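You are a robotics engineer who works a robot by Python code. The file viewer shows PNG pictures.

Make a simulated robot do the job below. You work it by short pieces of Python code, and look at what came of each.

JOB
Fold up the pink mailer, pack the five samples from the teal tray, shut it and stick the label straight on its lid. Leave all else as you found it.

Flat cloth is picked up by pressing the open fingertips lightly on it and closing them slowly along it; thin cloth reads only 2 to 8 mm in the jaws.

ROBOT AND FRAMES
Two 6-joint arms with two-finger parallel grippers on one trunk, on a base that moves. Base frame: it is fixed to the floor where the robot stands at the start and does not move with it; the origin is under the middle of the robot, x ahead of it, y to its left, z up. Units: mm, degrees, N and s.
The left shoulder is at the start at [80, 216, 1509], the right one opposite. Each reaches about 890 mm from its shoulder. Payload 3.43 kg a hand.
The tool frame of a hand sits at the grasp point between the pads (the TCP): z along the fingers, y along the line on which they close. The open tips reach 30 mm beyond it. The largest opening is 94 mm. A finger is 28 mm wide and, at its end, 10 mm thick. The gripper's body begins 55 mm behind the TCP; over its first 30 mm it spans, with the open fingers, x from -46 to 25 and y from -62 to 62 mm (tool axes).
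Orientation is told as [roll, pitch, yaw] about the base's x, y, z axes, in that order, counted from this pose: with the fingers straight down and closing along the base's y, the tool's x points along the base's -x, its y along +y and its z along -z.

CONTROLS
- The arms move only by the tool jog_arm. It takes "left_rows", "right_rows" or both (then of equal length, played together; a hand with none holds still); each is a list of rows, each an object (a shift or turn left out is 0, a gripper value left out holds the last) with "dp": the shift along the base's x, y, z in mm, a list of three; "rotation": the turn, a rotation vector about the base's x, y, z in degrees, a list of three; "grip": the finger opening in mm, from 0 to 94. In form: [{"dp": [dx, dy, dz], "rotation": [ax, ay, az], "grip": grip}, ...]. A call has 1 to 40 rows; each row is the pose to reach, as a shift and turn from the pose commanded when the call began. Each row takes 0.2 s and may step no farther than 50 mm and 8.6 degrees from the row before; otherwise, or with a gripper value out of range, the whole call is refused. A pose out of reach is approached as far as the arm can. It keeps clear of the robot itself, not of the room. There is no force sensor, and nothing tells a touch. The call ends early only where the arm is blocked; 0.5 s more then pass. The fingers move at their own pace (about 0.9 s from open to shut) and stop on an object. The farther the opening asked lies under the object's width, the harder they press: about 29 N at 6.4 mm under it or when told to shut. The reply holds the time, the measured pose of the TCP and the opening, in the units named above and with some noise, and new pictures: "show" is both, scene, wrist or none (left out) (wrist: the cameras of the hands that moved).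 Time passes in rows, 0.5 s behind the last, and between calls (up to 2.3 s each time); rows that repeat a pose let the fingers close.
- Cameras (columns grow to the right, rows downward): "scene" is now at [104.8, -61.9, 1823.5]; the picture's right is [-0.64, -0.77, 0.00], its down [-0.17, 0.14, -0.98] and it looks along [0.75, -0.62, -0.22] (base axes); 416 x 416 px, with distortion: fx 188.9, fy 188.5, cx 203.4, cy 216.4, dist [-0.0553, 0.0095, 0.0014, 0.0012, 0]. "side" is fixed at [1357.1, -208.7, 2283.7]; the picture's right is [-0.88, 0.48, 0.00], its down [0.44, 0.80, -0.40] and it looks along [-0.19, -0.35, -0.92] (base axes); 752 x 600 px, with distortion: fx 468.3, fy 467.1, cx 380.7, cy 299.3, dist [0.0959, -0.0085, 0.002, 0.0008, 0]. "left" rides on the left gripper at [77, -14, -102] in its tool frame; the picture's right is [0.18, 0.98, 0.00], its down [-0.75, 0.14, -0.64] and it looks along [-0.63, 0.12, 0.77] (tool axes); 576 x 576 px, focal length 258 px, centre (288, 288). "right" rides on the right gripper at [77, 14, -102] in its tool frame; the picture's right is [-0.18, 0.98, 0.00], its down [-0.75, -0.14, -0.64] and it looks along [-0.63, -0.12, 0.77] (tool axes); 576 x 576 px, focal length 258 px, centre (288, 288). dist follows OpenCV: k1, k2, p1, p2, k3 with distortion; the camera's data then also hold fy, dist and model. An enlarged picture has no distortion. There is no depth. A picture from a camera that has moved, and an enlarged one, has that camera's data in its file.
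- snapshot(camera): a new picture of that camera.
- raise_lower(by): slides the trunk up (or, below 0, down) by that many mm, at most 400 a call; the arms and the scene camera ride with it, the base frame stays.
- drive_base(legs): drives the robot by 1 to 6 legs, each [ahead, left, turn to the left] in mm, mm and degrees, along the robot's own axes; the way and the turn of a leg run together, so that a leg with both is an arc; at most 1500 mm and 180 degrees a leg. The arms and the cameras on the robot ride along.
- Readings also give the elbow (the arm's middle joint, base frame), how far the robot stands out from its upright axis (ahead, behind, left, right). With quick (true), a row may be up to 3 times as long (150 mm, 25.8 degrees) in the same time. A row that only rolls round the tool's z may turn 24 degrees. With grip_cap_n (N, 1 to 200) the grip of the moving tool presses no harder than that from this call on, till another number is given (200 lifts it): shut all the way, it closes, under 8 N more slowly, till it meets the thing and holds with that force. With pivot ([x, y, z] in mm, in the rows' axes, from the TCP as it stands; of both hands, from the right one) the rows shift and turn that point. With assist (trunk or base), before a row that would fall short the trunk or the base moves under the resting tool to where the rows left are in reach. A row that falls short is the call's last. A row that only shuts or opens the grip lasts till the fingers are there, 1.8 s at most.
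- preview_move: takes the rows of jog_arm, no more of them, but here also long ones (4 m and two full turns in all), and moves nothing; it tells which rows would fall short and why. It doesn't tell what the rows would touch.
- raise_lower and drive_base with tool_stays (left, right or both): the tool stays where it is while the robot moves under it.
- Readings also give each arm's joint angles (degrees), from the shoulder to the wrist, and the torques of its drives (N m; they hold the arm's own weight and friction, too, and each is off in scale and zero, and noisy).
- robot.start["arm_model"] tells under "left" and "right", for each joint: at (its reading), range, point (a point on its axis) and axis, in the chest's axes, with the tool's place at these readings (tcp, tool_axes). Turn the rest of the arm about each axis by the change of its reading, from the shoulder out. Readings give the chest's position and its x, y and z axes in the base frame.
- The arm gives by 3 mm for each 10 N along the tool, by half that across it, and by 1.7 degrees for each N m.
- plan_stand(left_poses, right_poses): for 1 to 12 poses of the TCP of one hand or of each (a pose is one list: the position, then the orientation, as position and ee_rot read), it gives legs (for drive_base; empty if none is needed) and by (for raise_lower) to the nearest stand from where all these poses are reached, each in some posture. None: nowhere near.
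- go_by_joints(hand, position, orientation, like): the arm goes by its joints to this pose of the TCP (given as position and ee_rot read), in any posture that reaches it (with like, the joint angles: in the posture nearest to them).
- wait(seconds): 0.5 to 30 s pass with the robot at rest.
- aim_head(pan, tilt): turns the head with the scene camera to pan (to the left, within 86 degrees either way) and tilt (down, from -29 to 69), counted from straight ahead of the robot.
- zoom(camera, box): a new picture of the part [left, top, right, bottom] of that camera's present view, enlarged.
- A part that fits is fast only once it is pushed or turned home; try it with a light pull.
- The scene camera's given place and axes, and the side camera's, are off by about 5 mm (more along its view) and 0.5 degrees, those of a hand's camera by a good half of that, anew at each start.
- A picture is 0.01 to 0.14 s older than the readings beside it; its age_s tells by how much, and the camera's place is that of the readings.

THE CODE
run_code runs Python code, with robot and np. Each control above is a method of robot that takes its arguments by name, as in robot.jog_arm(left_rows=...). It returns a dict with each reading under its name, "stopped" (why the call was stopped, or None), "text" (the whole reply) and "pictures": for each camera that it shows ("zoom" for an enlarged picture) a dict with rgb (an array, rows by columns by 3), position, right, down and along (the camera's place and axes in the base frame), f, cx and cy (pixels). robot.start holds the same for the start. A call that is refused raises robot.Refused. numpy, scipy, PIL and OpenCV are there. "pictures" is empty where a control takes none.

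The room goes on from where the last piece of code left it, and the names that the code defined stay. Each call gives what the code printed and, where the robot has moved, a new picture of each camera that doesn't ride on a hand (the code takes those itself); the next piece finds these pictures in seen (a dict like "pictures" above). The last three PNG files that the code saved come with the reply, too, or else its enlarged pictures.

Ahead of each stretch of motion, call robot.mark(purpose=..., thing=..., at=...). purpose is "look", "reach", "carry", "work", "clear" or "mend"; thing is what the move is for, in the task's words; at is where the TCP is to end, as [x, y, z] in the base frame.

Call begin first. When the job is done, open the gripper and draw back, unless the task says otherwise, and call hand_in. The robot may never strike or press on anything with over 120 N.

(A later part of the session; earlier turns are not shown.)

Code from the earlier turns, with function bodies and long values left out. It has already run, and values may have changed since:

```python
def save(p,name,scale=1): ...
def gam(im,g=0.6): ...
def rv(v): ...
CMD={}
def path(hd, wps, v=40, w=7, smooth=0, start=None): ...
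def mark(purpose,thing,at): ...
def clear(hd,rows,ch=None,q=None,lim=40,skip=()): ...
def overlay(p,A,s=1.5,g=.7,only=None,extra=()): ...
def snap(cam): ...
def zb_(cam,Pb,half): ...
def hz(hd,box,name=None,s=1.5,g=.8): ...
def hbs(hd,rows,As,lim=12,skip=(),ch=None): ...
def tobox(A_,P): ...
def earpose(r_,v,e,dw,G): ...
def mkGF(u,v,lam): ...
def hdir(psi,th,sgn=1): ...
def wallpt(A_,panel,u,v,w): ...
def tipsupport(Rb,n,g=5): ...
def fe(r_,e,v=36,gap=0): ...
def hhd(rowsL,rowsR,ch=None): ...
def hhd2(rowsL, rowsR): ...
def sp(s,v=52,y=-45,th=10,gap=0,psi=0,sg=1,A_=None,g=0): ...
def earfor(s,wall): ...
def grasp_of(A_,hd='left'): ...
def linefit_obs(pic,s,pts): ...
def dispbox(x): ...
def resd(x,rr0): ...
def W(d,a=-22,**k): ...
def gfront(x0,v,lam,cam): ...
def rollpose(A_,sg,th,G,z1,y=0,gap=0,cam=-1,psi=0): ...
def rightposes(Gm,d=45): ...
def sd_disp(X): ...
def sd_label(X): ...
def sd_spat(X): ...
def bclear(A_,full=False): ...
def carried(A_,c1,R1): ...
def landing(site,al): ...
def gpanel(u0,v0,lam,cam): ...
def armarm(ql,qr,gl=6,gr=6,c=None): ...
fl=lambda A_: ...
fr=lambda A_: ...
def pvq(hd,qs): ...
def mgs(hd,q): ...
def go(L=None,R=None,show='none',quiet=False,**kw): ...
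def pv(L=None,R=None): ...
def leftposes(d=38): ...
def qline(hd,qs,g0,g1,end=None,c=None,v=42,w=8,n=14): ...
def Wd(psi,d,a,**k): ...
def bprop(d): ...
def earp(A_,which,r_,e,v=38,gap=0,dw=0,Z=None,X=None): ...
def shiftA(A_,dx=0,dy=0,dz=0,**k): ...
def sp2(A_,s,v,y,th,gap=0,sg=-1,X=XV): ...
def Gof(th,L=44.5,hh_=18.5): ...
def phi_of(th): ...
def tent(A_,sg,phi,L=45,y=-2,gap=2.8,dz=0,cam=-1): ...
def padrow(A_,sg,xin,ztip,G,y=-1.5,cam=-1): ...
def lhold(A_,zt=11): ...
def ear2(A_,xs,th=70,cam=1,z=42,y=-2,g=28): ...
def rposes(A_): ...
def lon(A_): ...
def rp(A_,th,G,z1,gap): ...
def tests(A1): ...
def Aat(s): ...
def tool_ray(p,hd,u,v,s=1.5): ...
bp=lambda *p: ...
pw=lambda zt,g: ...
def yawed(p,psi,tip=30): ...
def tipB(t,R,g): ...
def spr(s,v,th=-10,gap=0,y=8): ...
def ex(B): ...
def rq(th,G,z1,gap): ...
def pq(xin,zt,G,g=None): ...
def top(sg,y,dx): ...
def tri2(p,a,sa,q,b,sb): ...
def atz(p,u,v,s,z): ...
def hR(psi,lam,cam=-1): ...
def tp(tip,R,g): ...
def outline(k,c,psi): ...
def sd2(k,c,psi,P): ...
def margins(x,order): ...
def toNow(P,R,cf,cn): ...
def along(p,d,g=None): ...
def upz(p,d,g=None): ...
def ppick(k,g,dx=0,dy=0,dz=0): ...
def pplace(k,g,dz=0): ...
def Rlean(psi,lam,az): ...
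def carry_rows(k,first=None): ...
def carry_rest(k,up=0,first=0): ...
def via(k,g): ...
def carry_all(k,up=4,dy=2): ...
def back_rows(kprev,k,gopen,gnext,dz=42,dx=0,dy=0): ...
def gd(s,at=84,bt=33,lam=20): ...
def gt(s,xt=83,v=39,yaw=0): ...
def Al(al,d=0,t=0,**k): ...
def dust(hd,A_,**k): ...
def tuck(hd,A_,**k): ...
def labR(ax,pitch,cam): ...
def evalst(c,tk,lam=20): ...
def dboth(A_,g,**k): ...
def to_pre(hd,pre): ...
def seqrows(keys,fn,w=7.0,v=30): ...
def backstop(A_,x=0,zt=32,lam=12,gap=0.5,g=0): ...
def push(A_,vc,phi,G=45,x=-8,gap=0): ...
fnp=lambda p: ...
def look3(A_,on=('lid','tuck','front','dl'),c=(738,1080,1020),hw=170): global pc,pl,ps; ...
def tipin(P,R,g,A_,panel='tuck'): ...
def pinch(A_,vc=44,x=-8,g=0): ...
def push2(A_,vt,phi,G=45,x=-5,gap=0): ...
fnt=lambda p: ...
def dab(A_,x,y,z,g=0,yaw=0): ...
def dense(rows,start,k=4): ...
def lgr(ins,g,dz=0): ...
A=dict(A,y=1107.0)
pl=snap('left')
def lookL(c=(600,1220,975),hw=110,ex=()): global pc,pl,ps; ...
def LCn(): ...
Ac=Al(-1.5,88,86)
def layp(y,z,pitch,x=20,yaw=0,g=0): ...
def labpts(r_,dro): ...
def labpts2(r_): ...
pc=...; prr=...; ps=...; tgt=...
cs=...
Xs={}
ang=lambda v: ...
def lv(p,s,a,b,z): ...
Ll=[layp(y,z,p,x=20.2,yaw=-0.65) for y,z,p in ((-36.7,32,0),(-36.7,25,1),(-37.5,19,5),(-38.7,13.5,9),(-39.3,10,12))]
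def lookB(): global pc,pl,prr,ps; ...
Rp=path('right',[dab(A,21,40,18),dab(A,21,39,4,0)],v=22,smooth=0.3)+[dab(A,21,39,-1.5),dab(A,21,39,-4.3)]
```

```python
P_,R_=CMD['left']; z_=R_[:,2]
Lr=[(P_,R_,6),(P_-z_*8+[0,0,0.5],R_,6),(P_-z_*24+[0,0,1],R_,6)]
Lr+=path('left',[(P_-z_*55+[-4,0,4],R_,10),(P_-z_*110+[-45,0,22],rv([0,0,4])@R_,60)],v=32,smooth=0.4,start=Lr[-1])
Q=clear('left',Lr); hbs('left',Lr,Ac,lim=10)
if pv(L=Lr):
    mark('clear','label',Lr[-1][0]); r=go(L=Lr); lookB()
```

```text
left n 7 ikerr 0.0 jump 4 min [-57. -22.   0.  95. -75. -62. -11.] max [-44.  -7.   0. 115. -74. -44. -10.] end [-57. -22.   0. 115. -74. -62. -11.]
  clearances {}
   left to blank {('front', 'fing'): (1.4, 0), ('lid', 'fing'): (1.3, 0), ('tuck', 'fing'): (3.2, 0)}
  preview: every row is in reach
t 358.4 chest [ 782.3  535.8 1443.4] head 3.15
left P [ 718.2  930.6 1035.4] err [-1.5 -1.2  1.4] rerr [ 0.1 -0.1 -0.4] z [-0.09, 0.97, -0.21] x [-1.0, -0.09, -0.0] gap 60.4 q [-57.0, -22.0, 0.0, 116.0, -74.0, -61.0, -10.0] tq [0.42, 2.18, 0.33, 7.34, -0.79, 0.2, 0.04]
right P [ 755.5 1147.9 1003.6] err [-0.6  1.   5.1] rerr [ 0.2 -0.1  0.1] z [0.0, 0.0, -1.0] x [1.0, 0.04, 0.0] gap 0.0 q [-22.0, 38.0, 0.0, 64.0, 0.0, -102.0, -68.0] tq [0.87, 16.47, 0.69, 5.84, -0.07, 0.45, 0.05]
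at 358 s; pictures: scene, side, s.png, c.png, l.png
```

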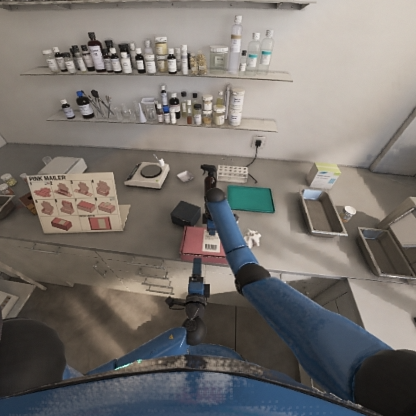

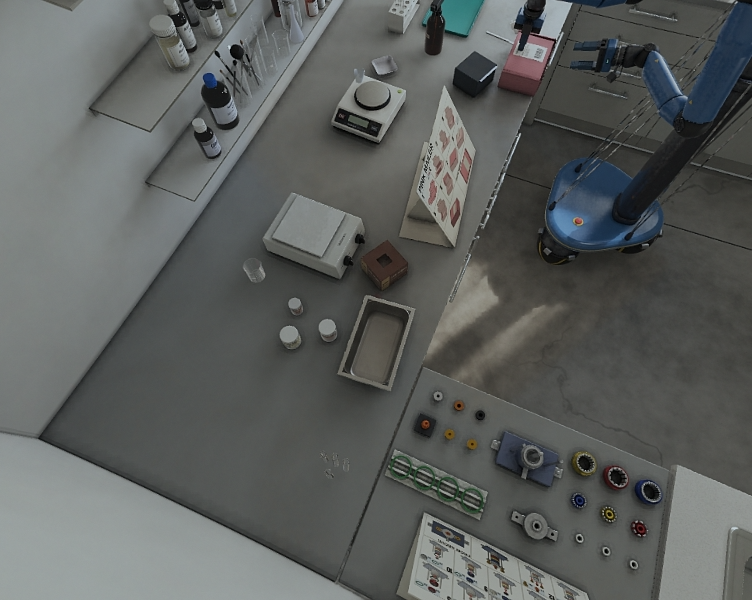

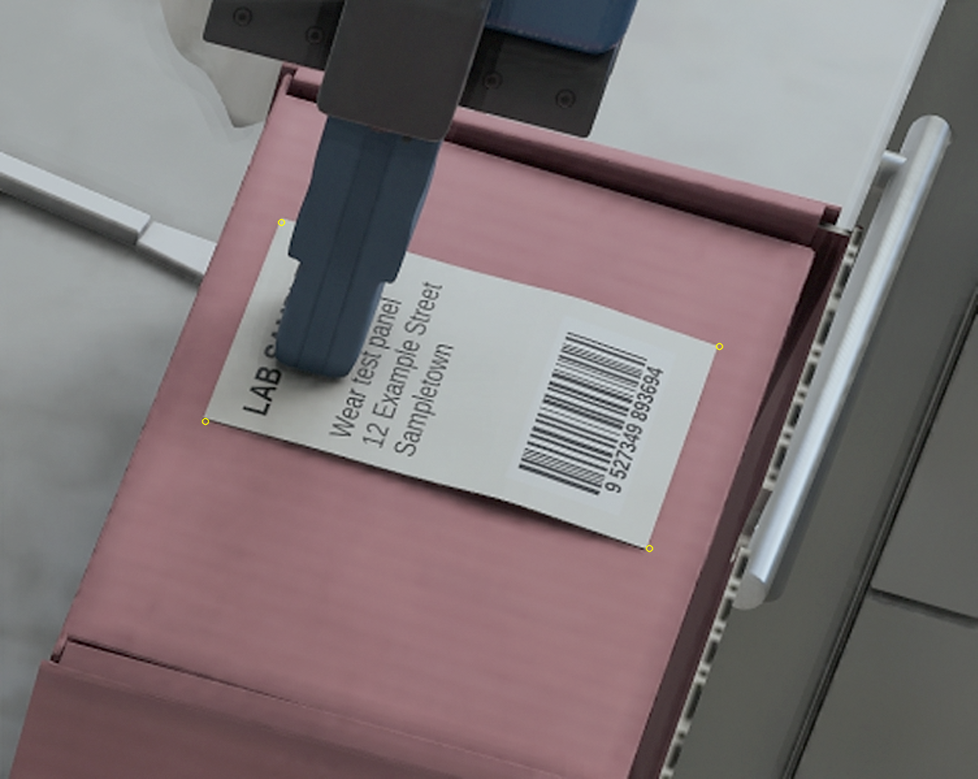

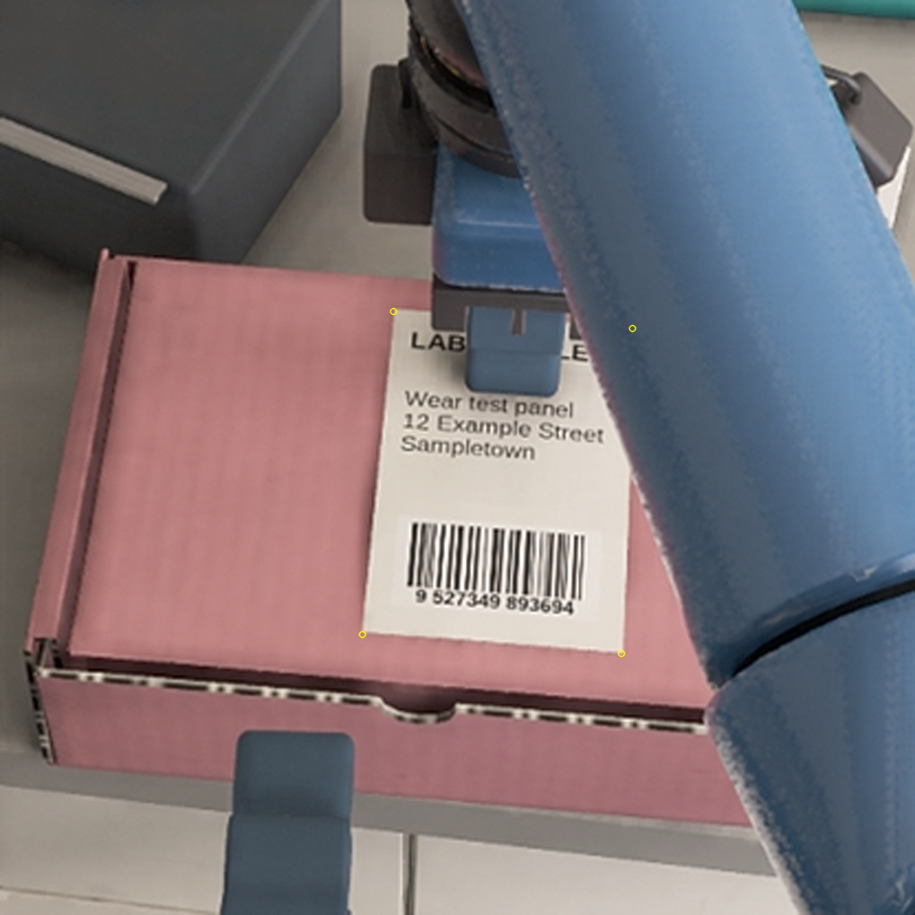

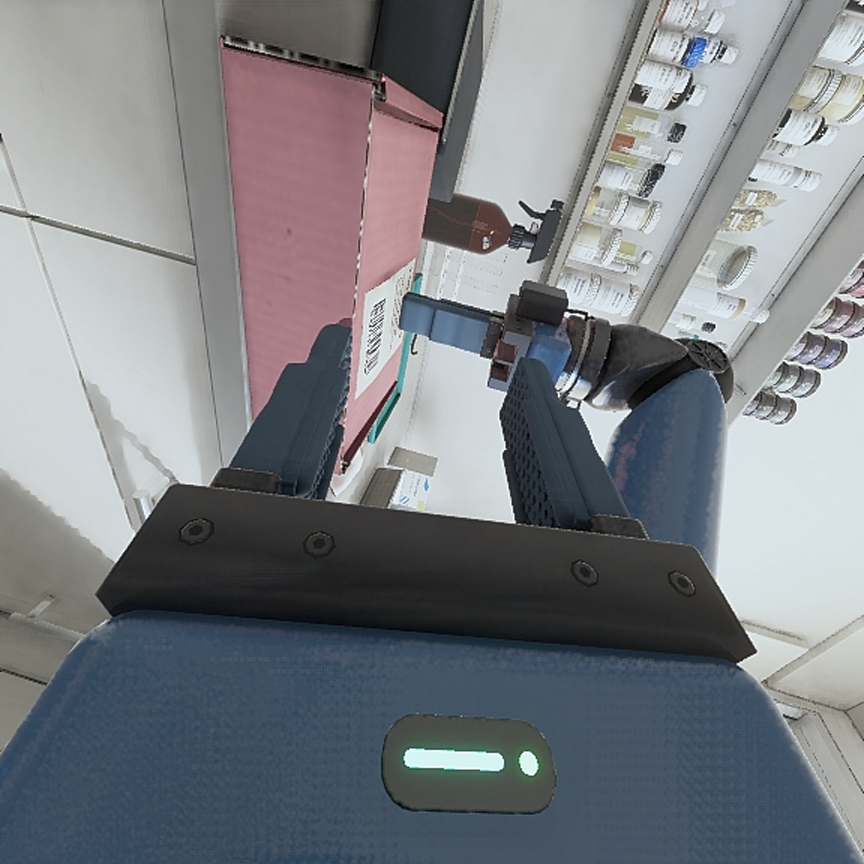

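```python
R1=[dab(A,21,39,3),dab(A,21,28,8),dab(A,21,8,8),dab(A,21,1,3),dab(A,21,1,-2.5),dab(A,21,1,-5.2)]
clear('right',R1)
mark('work','label',R1[-1][0]); r=go(R=R1); lookB()
```

```text
right n 6 ikerr 0.0 jump 6 min [ -23.   31.    0.   64.    0. -107.  -68.] max [ -21.   38.    0.   75.    0. -102.  -66.] end [ -23.   31.    0.   74.    0. -105.  -66.]
  clearances {}
t 359.9 chest [ 783.2  536.  1444.6] head 3.14
left P [ 719.2  930.7 1034.1] err [-0.5 -1.1  0.1] rerr [ 0.1 -0.1 -0.4] z [-0.09, 0.97, -0.21] x [-1.0, -0.09, -0.0] gap 60.4 q [-57.0, -22.0, 0.0, 116.0, -74.0, -61.0, -10.0] tq [0.61, 1.6, -0.08, 7.54, -0.82, 0.14, 0.12]
right P [ 757.4 1108.6 1003.1] err [-0.3 -0.3  5.5] rerr [0.4 0.  0.1] z [-0.0, 0.01, -1.0] x [1.0, 0.04, 0.0] gap 0.0 q [-23.0, 31.0, 0.0, 75.0, -0.0, -106.0, -66.0] tq [-0.02, 16.02, 0.57, 6.85, 0.24, 0.03, 0.08]
at 360 s; pictures: scene, side, s.png, c.png, l.png
```

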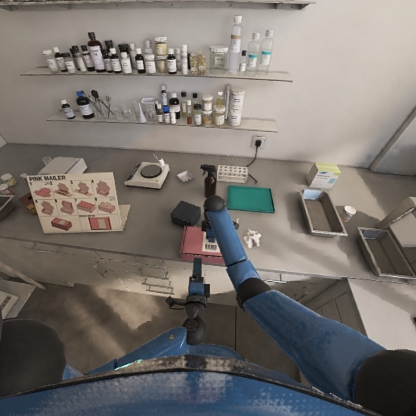

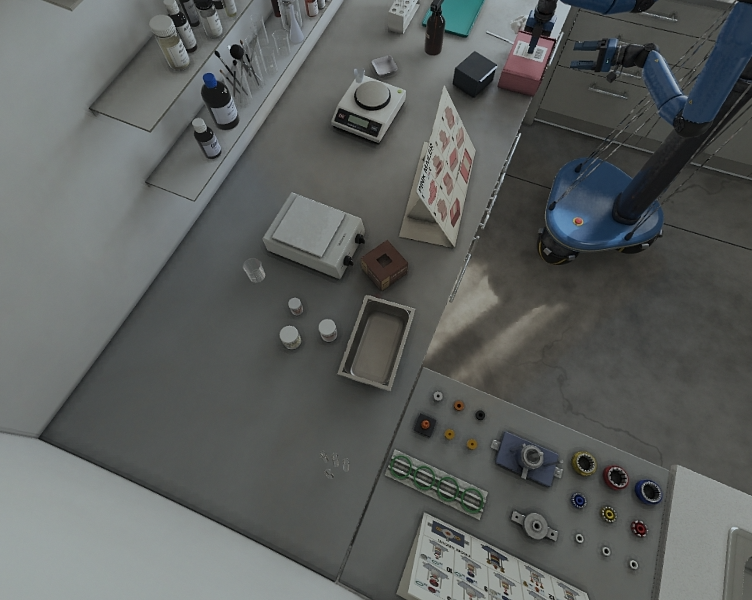

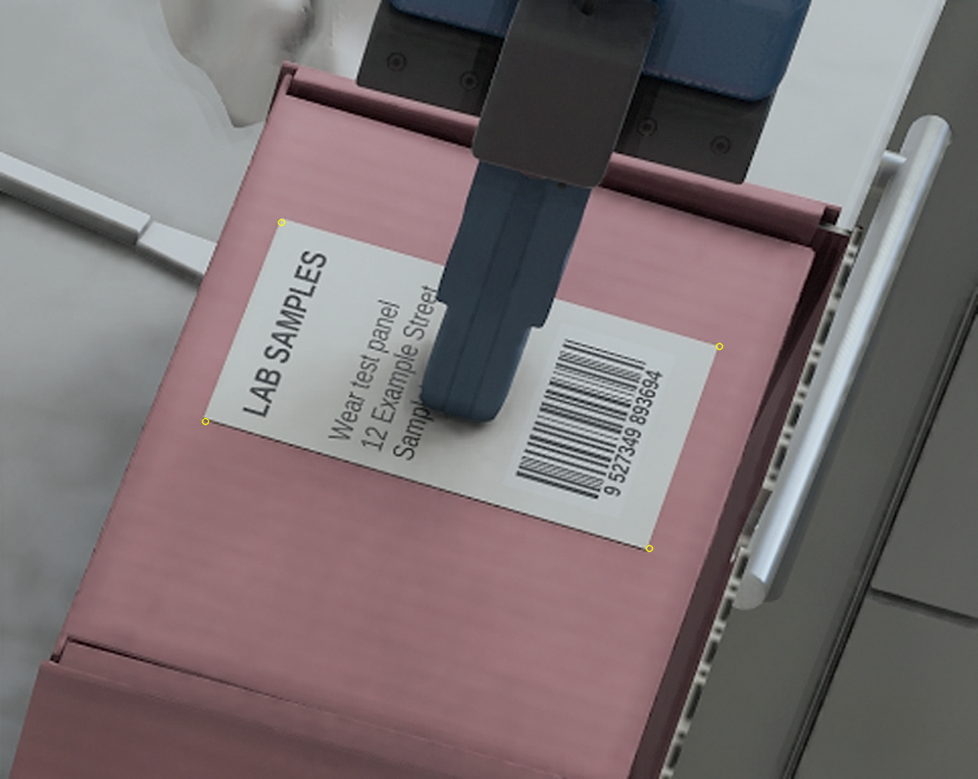

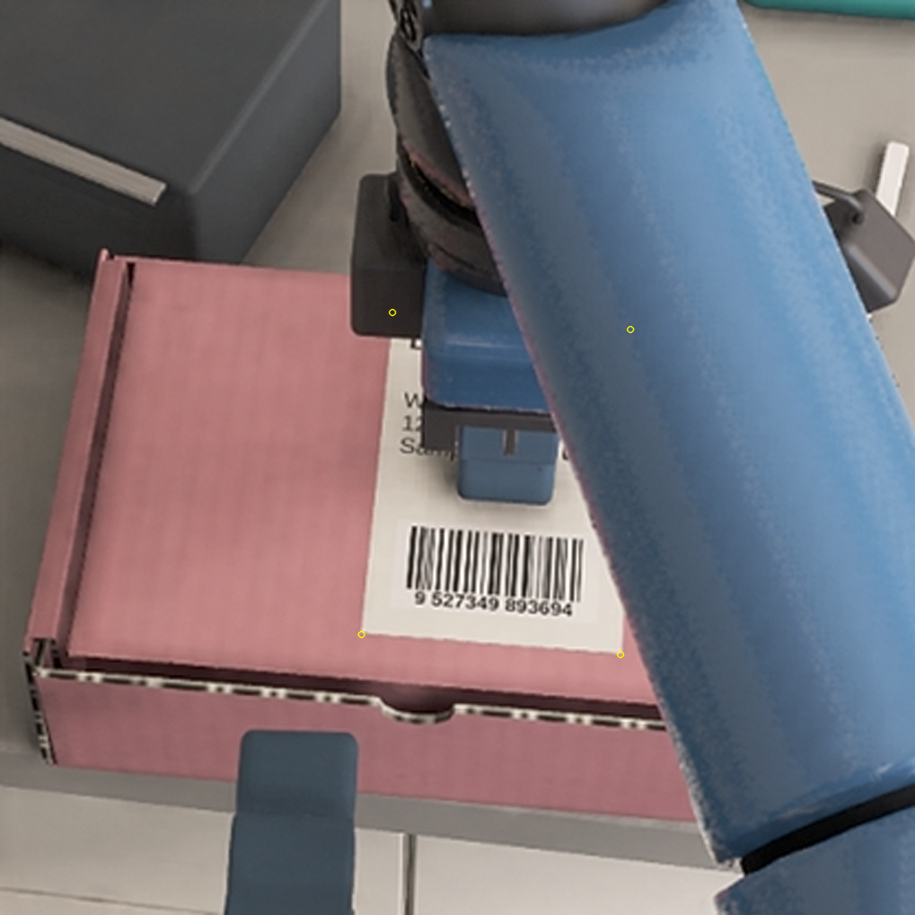

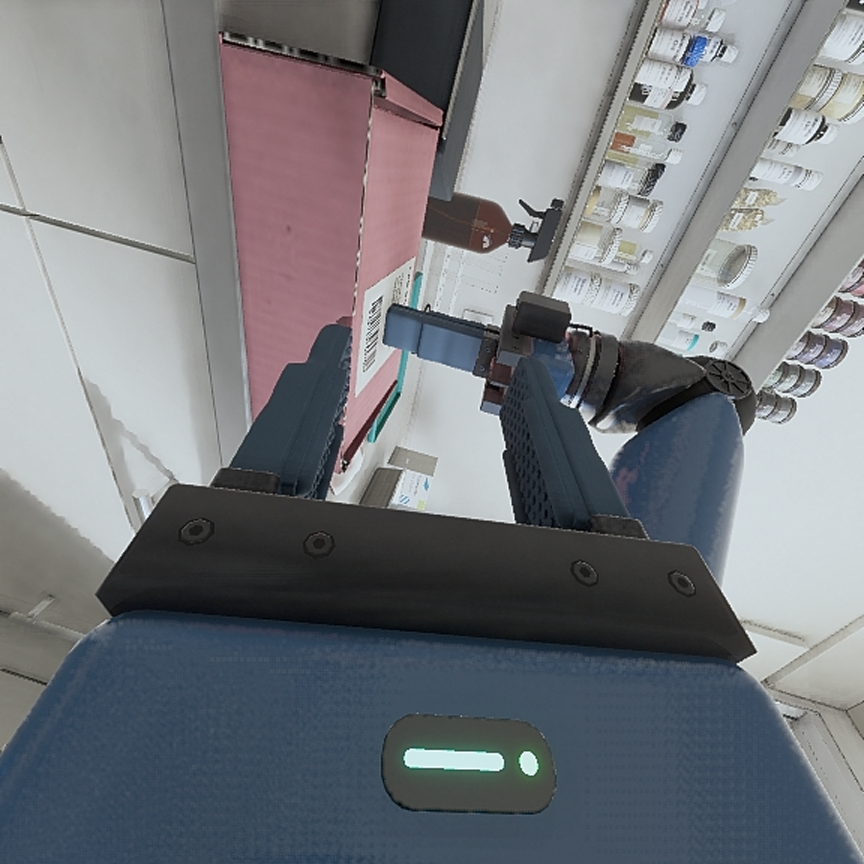

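```python
R2=[dab(A,21,1,2),dab(A,21,-10,7),dab(A,21,-31,7),dab(A,21,-38,2),dab(A,21,-38,-3.5),dab(A,21,-38,-6.5)]
clear('right',R2); hhd2([(*CMD['left'],60)],R2)
if pv(R=R2):
    mark('work','label',R2[-1][0]); r=go(R=R2); lookB()
```

```text
right n 6 ikerr 0.0 jump 5 min [ -25.   25.    0.   75.    0. -110.  -66.] max [ -23.   32.    0.   85.    0. -106.  -64.] end [ -25.   25.    0.   84.    0. -109.  -64.]
  clearances {}
   L-R {}
  preview: every row is in reach
t 361.4 chest [ 783.1  536.4 1444.6] head 3.14
left P [ 719.2  931.  1034. ] err [-0.5 -0.8  0. ] rerr [ 0.1 -0.1 -0.4] z [-0.09, 0.97, -0.21] x [-1.0, -0.09, -0.0] gap 60.4 q [-57.0, -22.0, 0.0, 116.0, -74.0, -61.0, -10.0] tq [0.26, 1.65, 0.16, 7.51, -0.85, 0.15, 0.06]
right P [ 758.7 1070.1 1001.8] err [-0.5  0.2  5.4] rerr [0.4 0.1 0.1] z [-0.0, 0.01, -1.0] x [1.0, 0.04, -0.0] gap 0.0 q [-25.0, 25.0, 0.0, 84.0, -0.0, -109.0, -64.0] tq [-1.04, 12.97, 0.75, 6.23, 0.38, -0.46, 0.05]
at 361 s; pictures: scene, side, s.png, c.png, l.png
```

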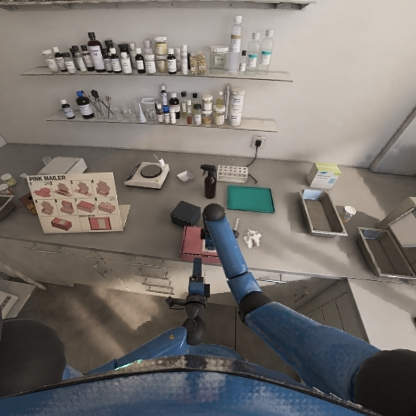

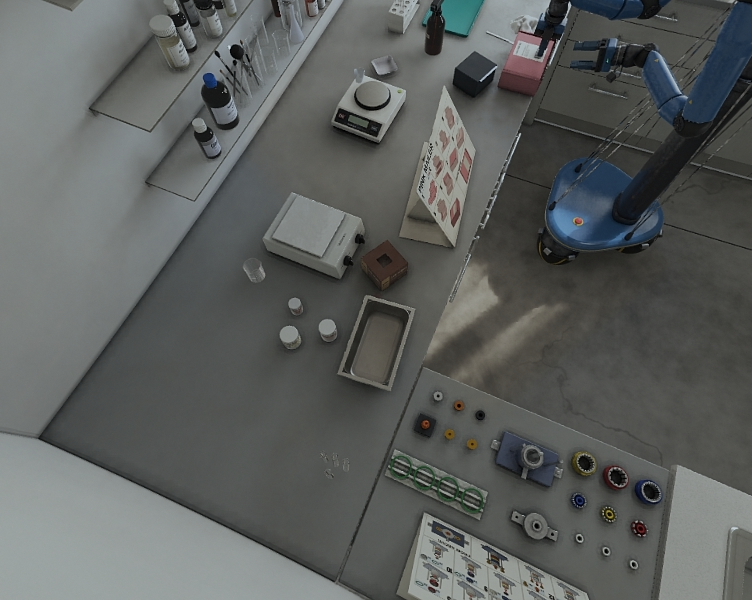

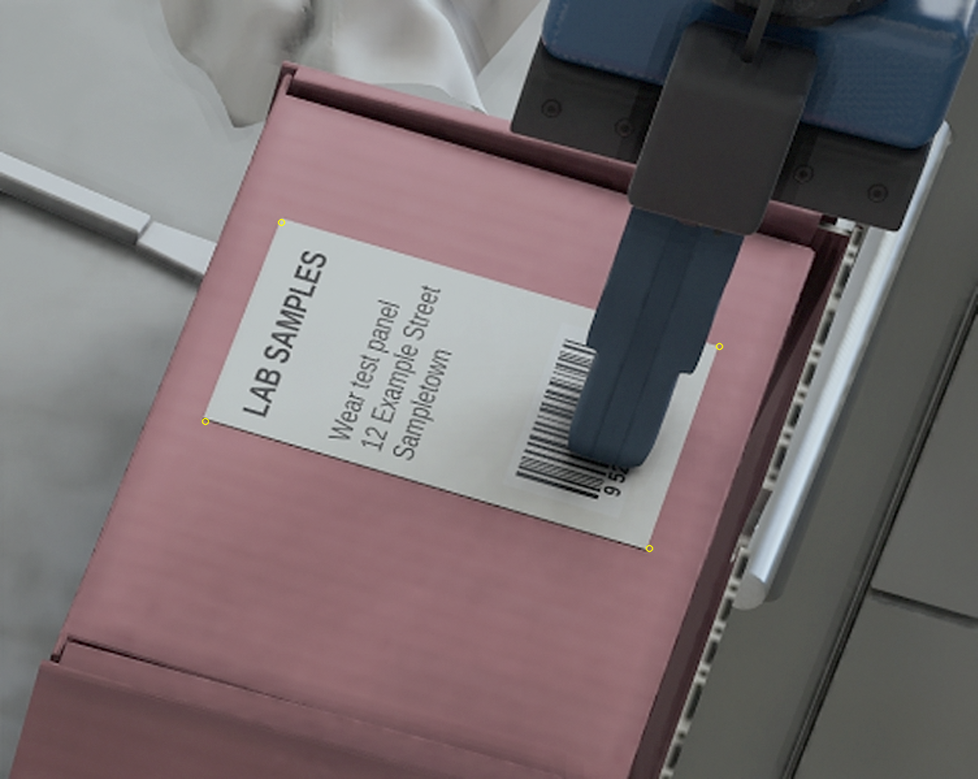

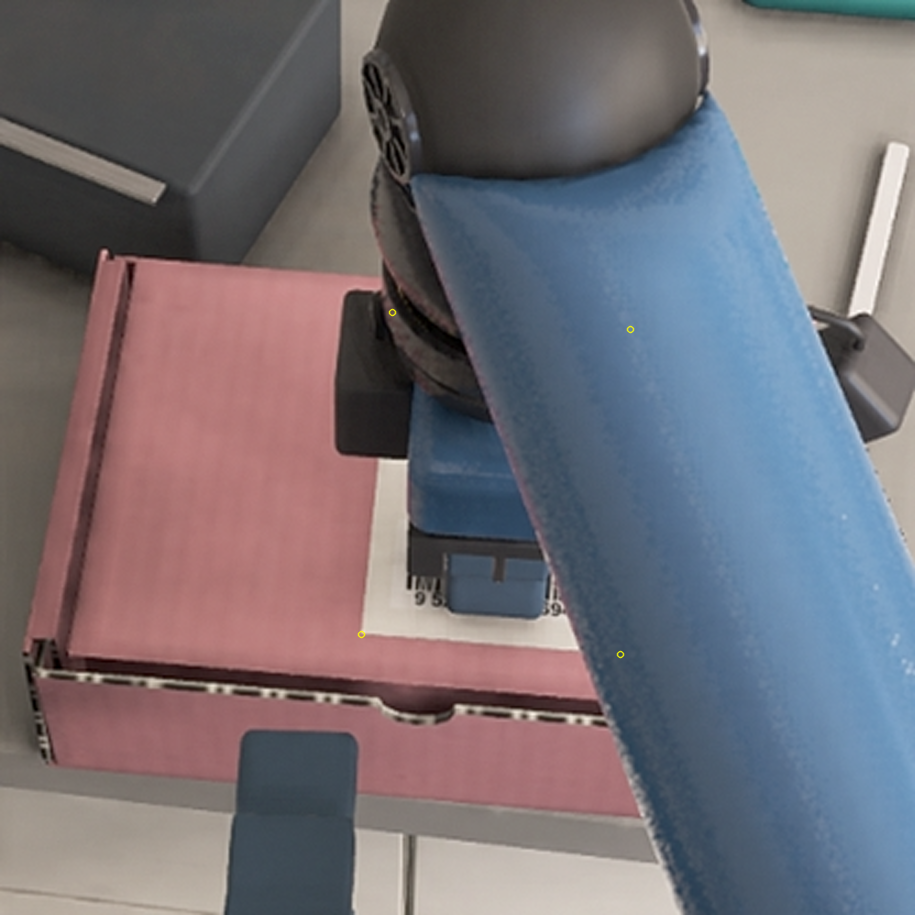

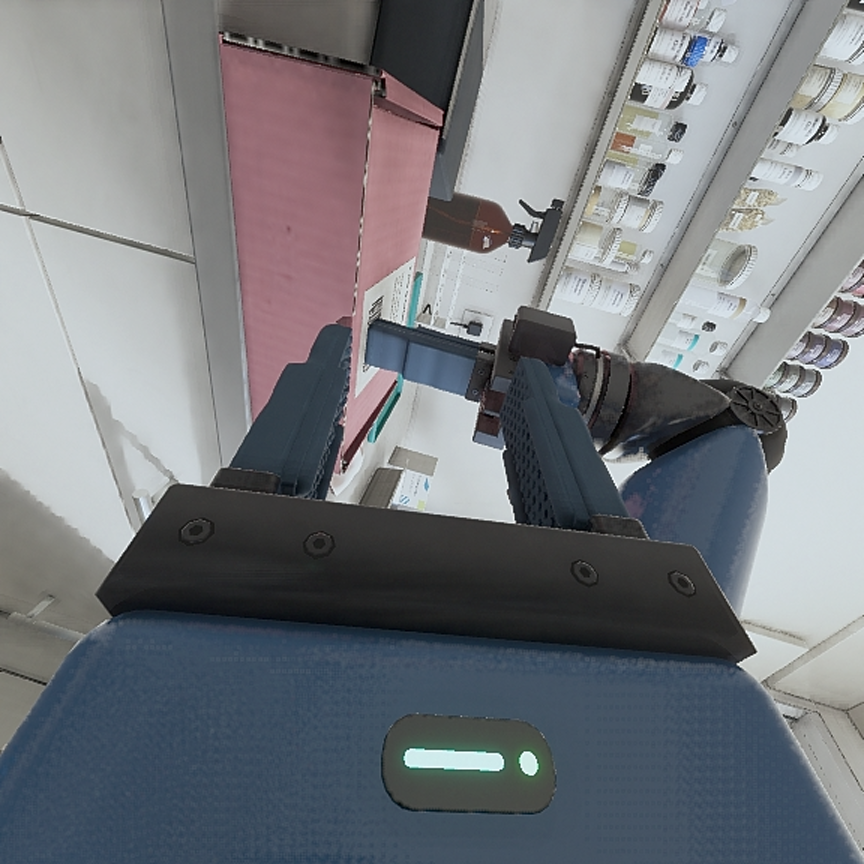

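```python
P_,R_=CMD['right']
Rr1=path('right',[(P_+[0,0,14],R_,0,14),(P_+[10,0,62],rv([6,0,0])@R_,30)],v=26,smooth=0.3)
clear('right',Rr1)
mark('clear','label',Rr1[-1][0]); r=go(R=Rr1); lookB()
save(overlay(prr,None,1.5,1.2),'l.png')
```

```text
right n 3 ikerr 2.2 jump 5 min [ -25.   25.    0.   86.   -3. -115.  -66.] max [ -25.   26.    0.   96.   -0. -111.  -64.] end [ -25.   25.    0.   96.   -3. -115.  -66.]
  clearances {}
t 362.7 chest [ 781.5  537.6 1444.2] head 3.15
left P [ 718.5  932.  1033.8] err [-1.2  0.2 -0.2] rerr [ 0.  -0.1 -0.4] z [-0.09, 0.97, -0.21] x [-1.0, -0.09, -0.0] gap 60.4 q [-57.0, -22.0, 0.0, 116.0, -74.0, -61.0, -10.0] tq [0.47, 1.48, -0.23, 7.87, -0.8, 0.24, 0.05]
right P [ 767.5 1071.5 1055.8] err [-1.8  1.6 -2.5] rerr [0.1 0.2 0.2] z [-0.0, 0.11, -0.99] x [1.0, 0.05, 0.0] gap 30.1 q [-25.0, 24.0, 0.0, 96.0, -3.0, -115.0, -66.0] tq [0.37, 18.46, 0.67, 8.93, 0.0, 0.15, 0.04]
at 363 s; pictures: scene, side, s.png, c.png, l.png
```

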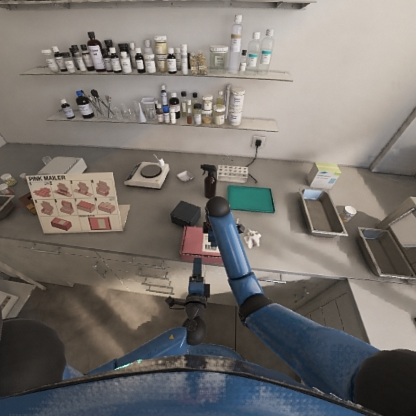

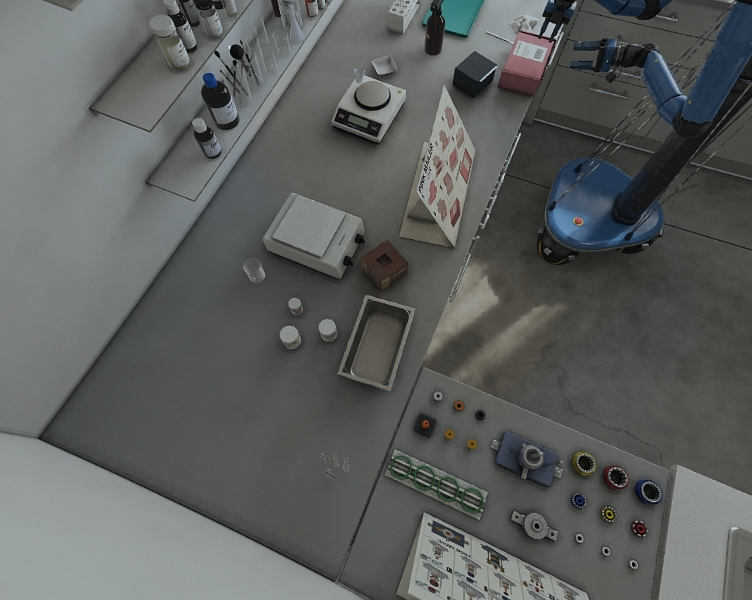

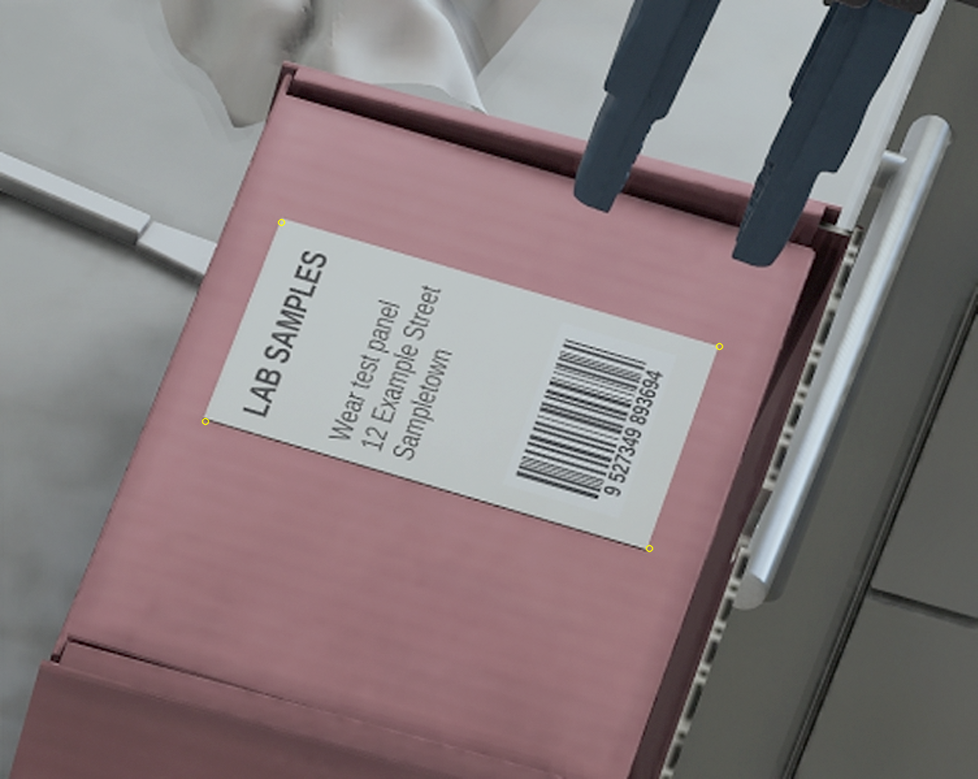

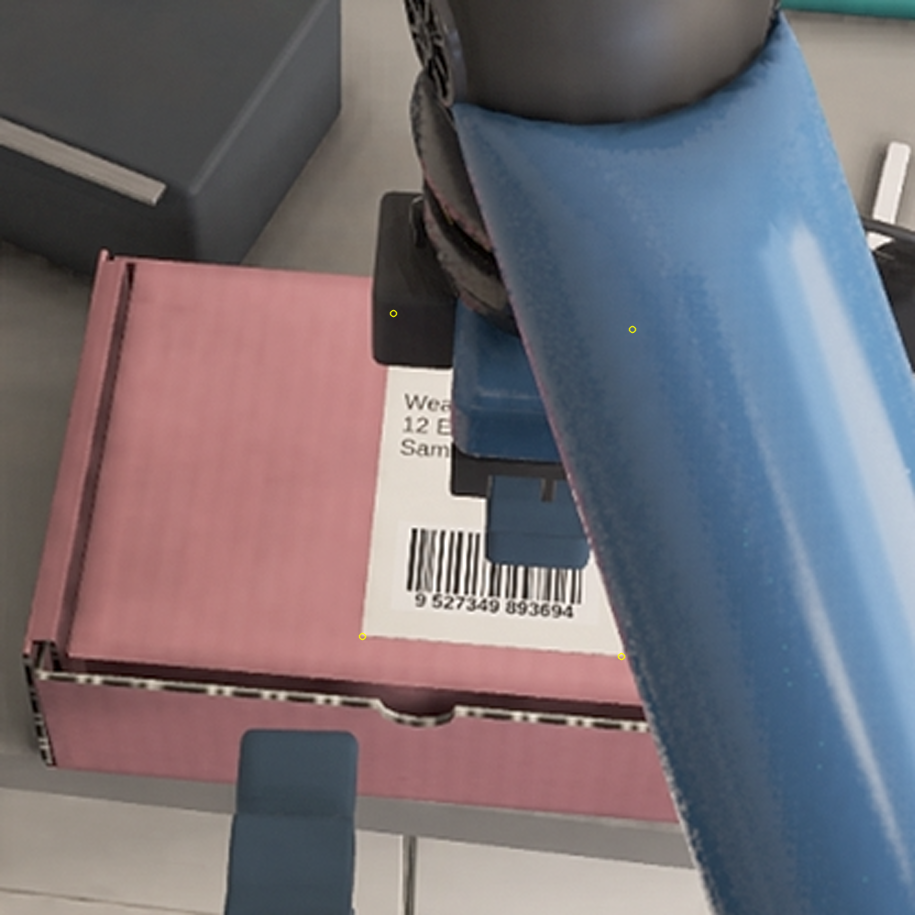

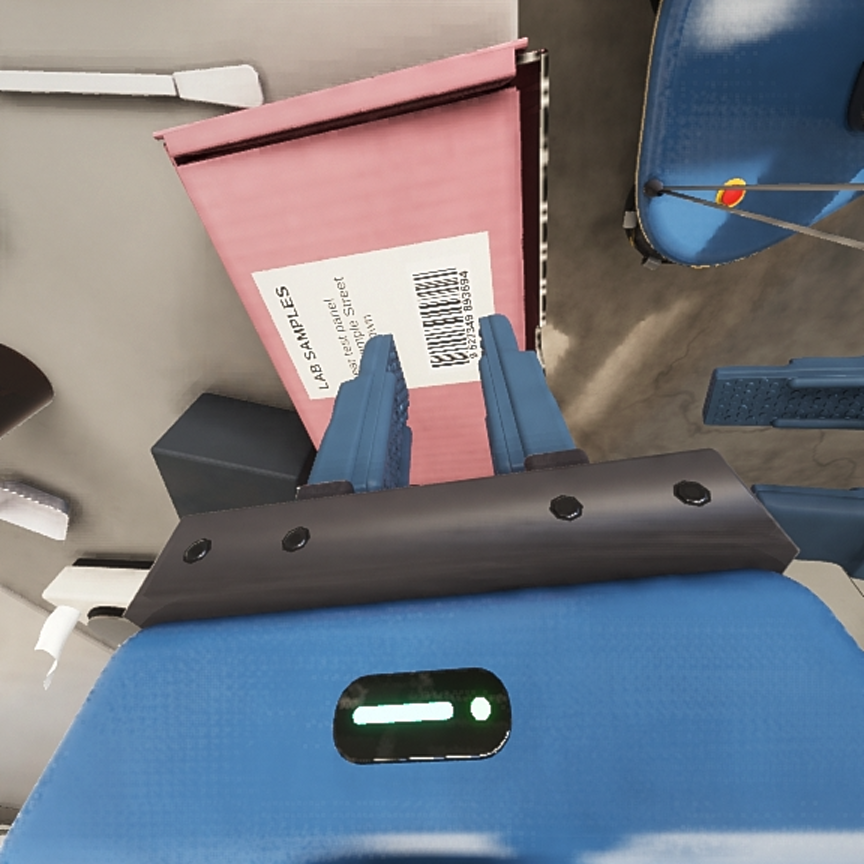

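```python
r1=robot.zoom(camera='scene',box=[22,160,132,240]); save(gam(r1['pictures']['zoom'],0.9),'c.png',2.4)
pz=hz('left',[215,150,335,290],'l.png',1.5,0.9)
pz2=hz('right',[150,130,370,290],'r.png',1.5,1.6)
```

```text
at 363 s; pictures: c.png, l.png, r.png
```

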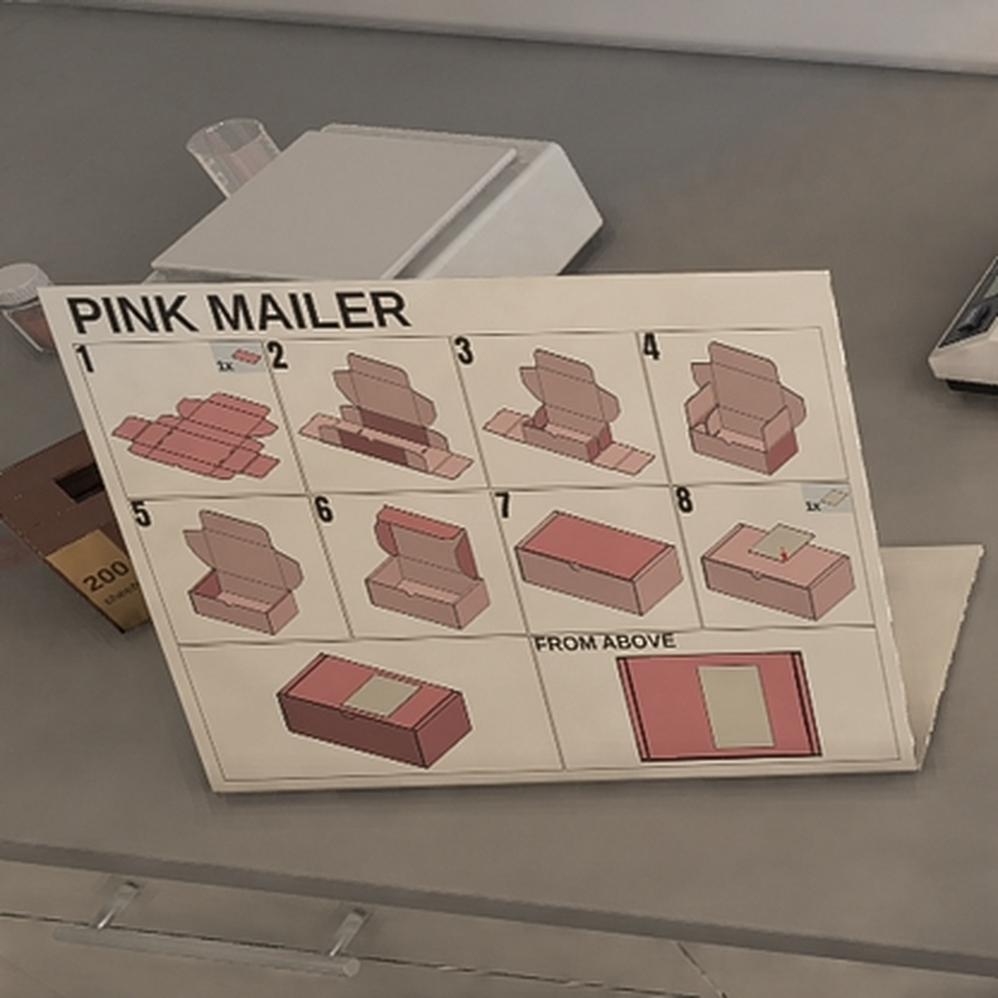

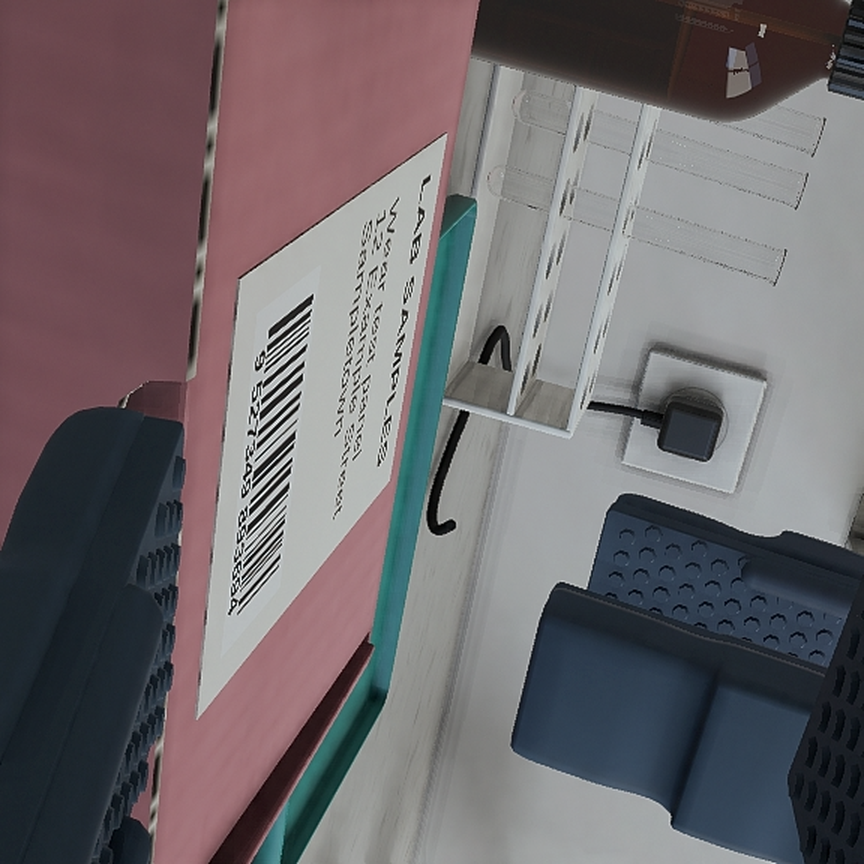

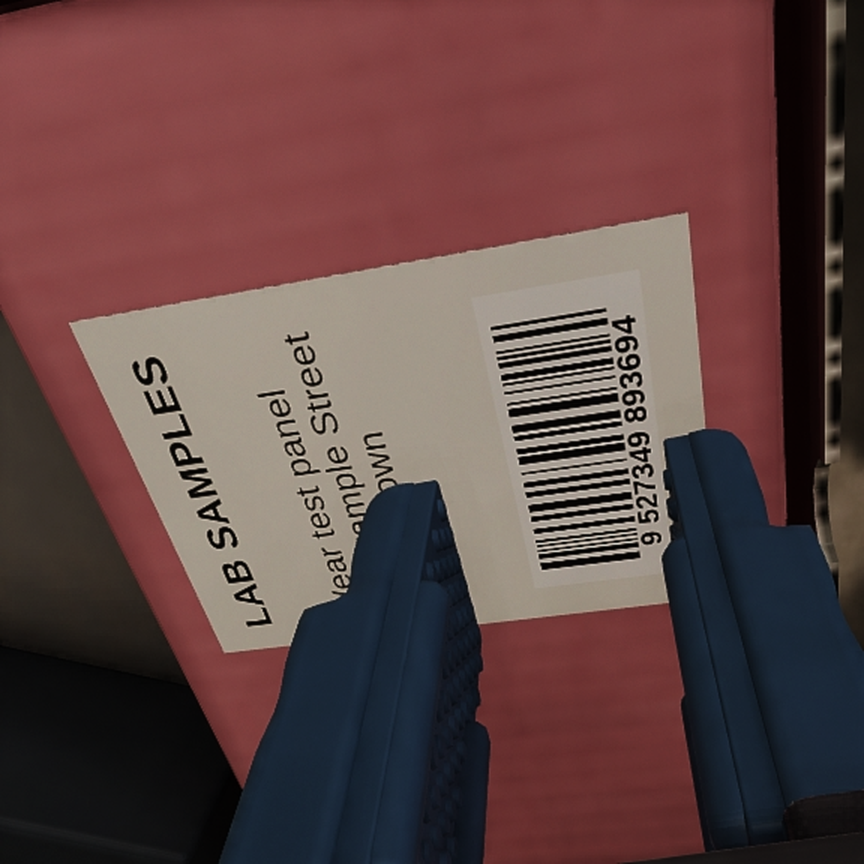

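```python
P_,R_=CMD['right']
Rr2=path('right',[(P_+[30,-15,25],rv([10,0,0])@R_,45),(np.array([905,965,1110.]),rv([32,0,0])@R_,70)],v=35,w=7,smooth=0.5)
clear('right',Rr2); hhd2([(*CMD['left'],60)],Rr2)
if pv(R=Rr2):
    mark('clear','mailer',Rr2[-1][0]); r=go(R=Rr2)
    ps=zb_('side',[738,1105,960],150); pc=zb_('scene',[738,1105,960],150); pw=zb_('scene',[800,1250,930],380)
    save(gam(ps,0.7),'s.png',1.3); save(gam(pc,0.8),'c.png',2.2); save(gam(pw,0.8),'l.png',2.2)
```

```text
right n 6 ikerr 0.2 jump 10 min [ -25.  -11.    0.  106.  -14. -115.  -76.] max [-19.  20.   0. 144.  -6. -97. -68.] end [-19. -11.   0. 144. -14. -97. -76.]
  clearances {}
   L-R {}
  preview: every row is in reach
t 364.4 chest [ 781.1  538.3 1444.2] head 3.15
left P [ 718.4  932.2 1033.6] err [-1.3  0.4 -0.4] rerr [ 0.  -0.1 -0.4] z [-0.09, 0.97, -0.21] x [-1.0, -0.09, -0.0] gap 60.4 q [-57.0, -22.0, 0.0, 116.0, -74.0, -61.0, -10.0] tq [0.2, 2.0, -0.08, 7.78, -0.73, 0.25, 0.06]
right P [ 905.5  964.7 1111. ] err [ 0.5 -0.3  1. ] rerr [-0.2  0.1  0.1] z [-0.0, 0.61, -0.79] x [1.0, 0.03, 0.02] gap 69.9 q [-20.0, -10.0, 0.0, 144.0, -14.0, -98.0, -76.0] tq [-0.01, 5.99, 0.5, 8.66, -0.22, 0.77, 0.05]
at 364 s; pictures: scene, side, s.png, c.png, l.png
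```

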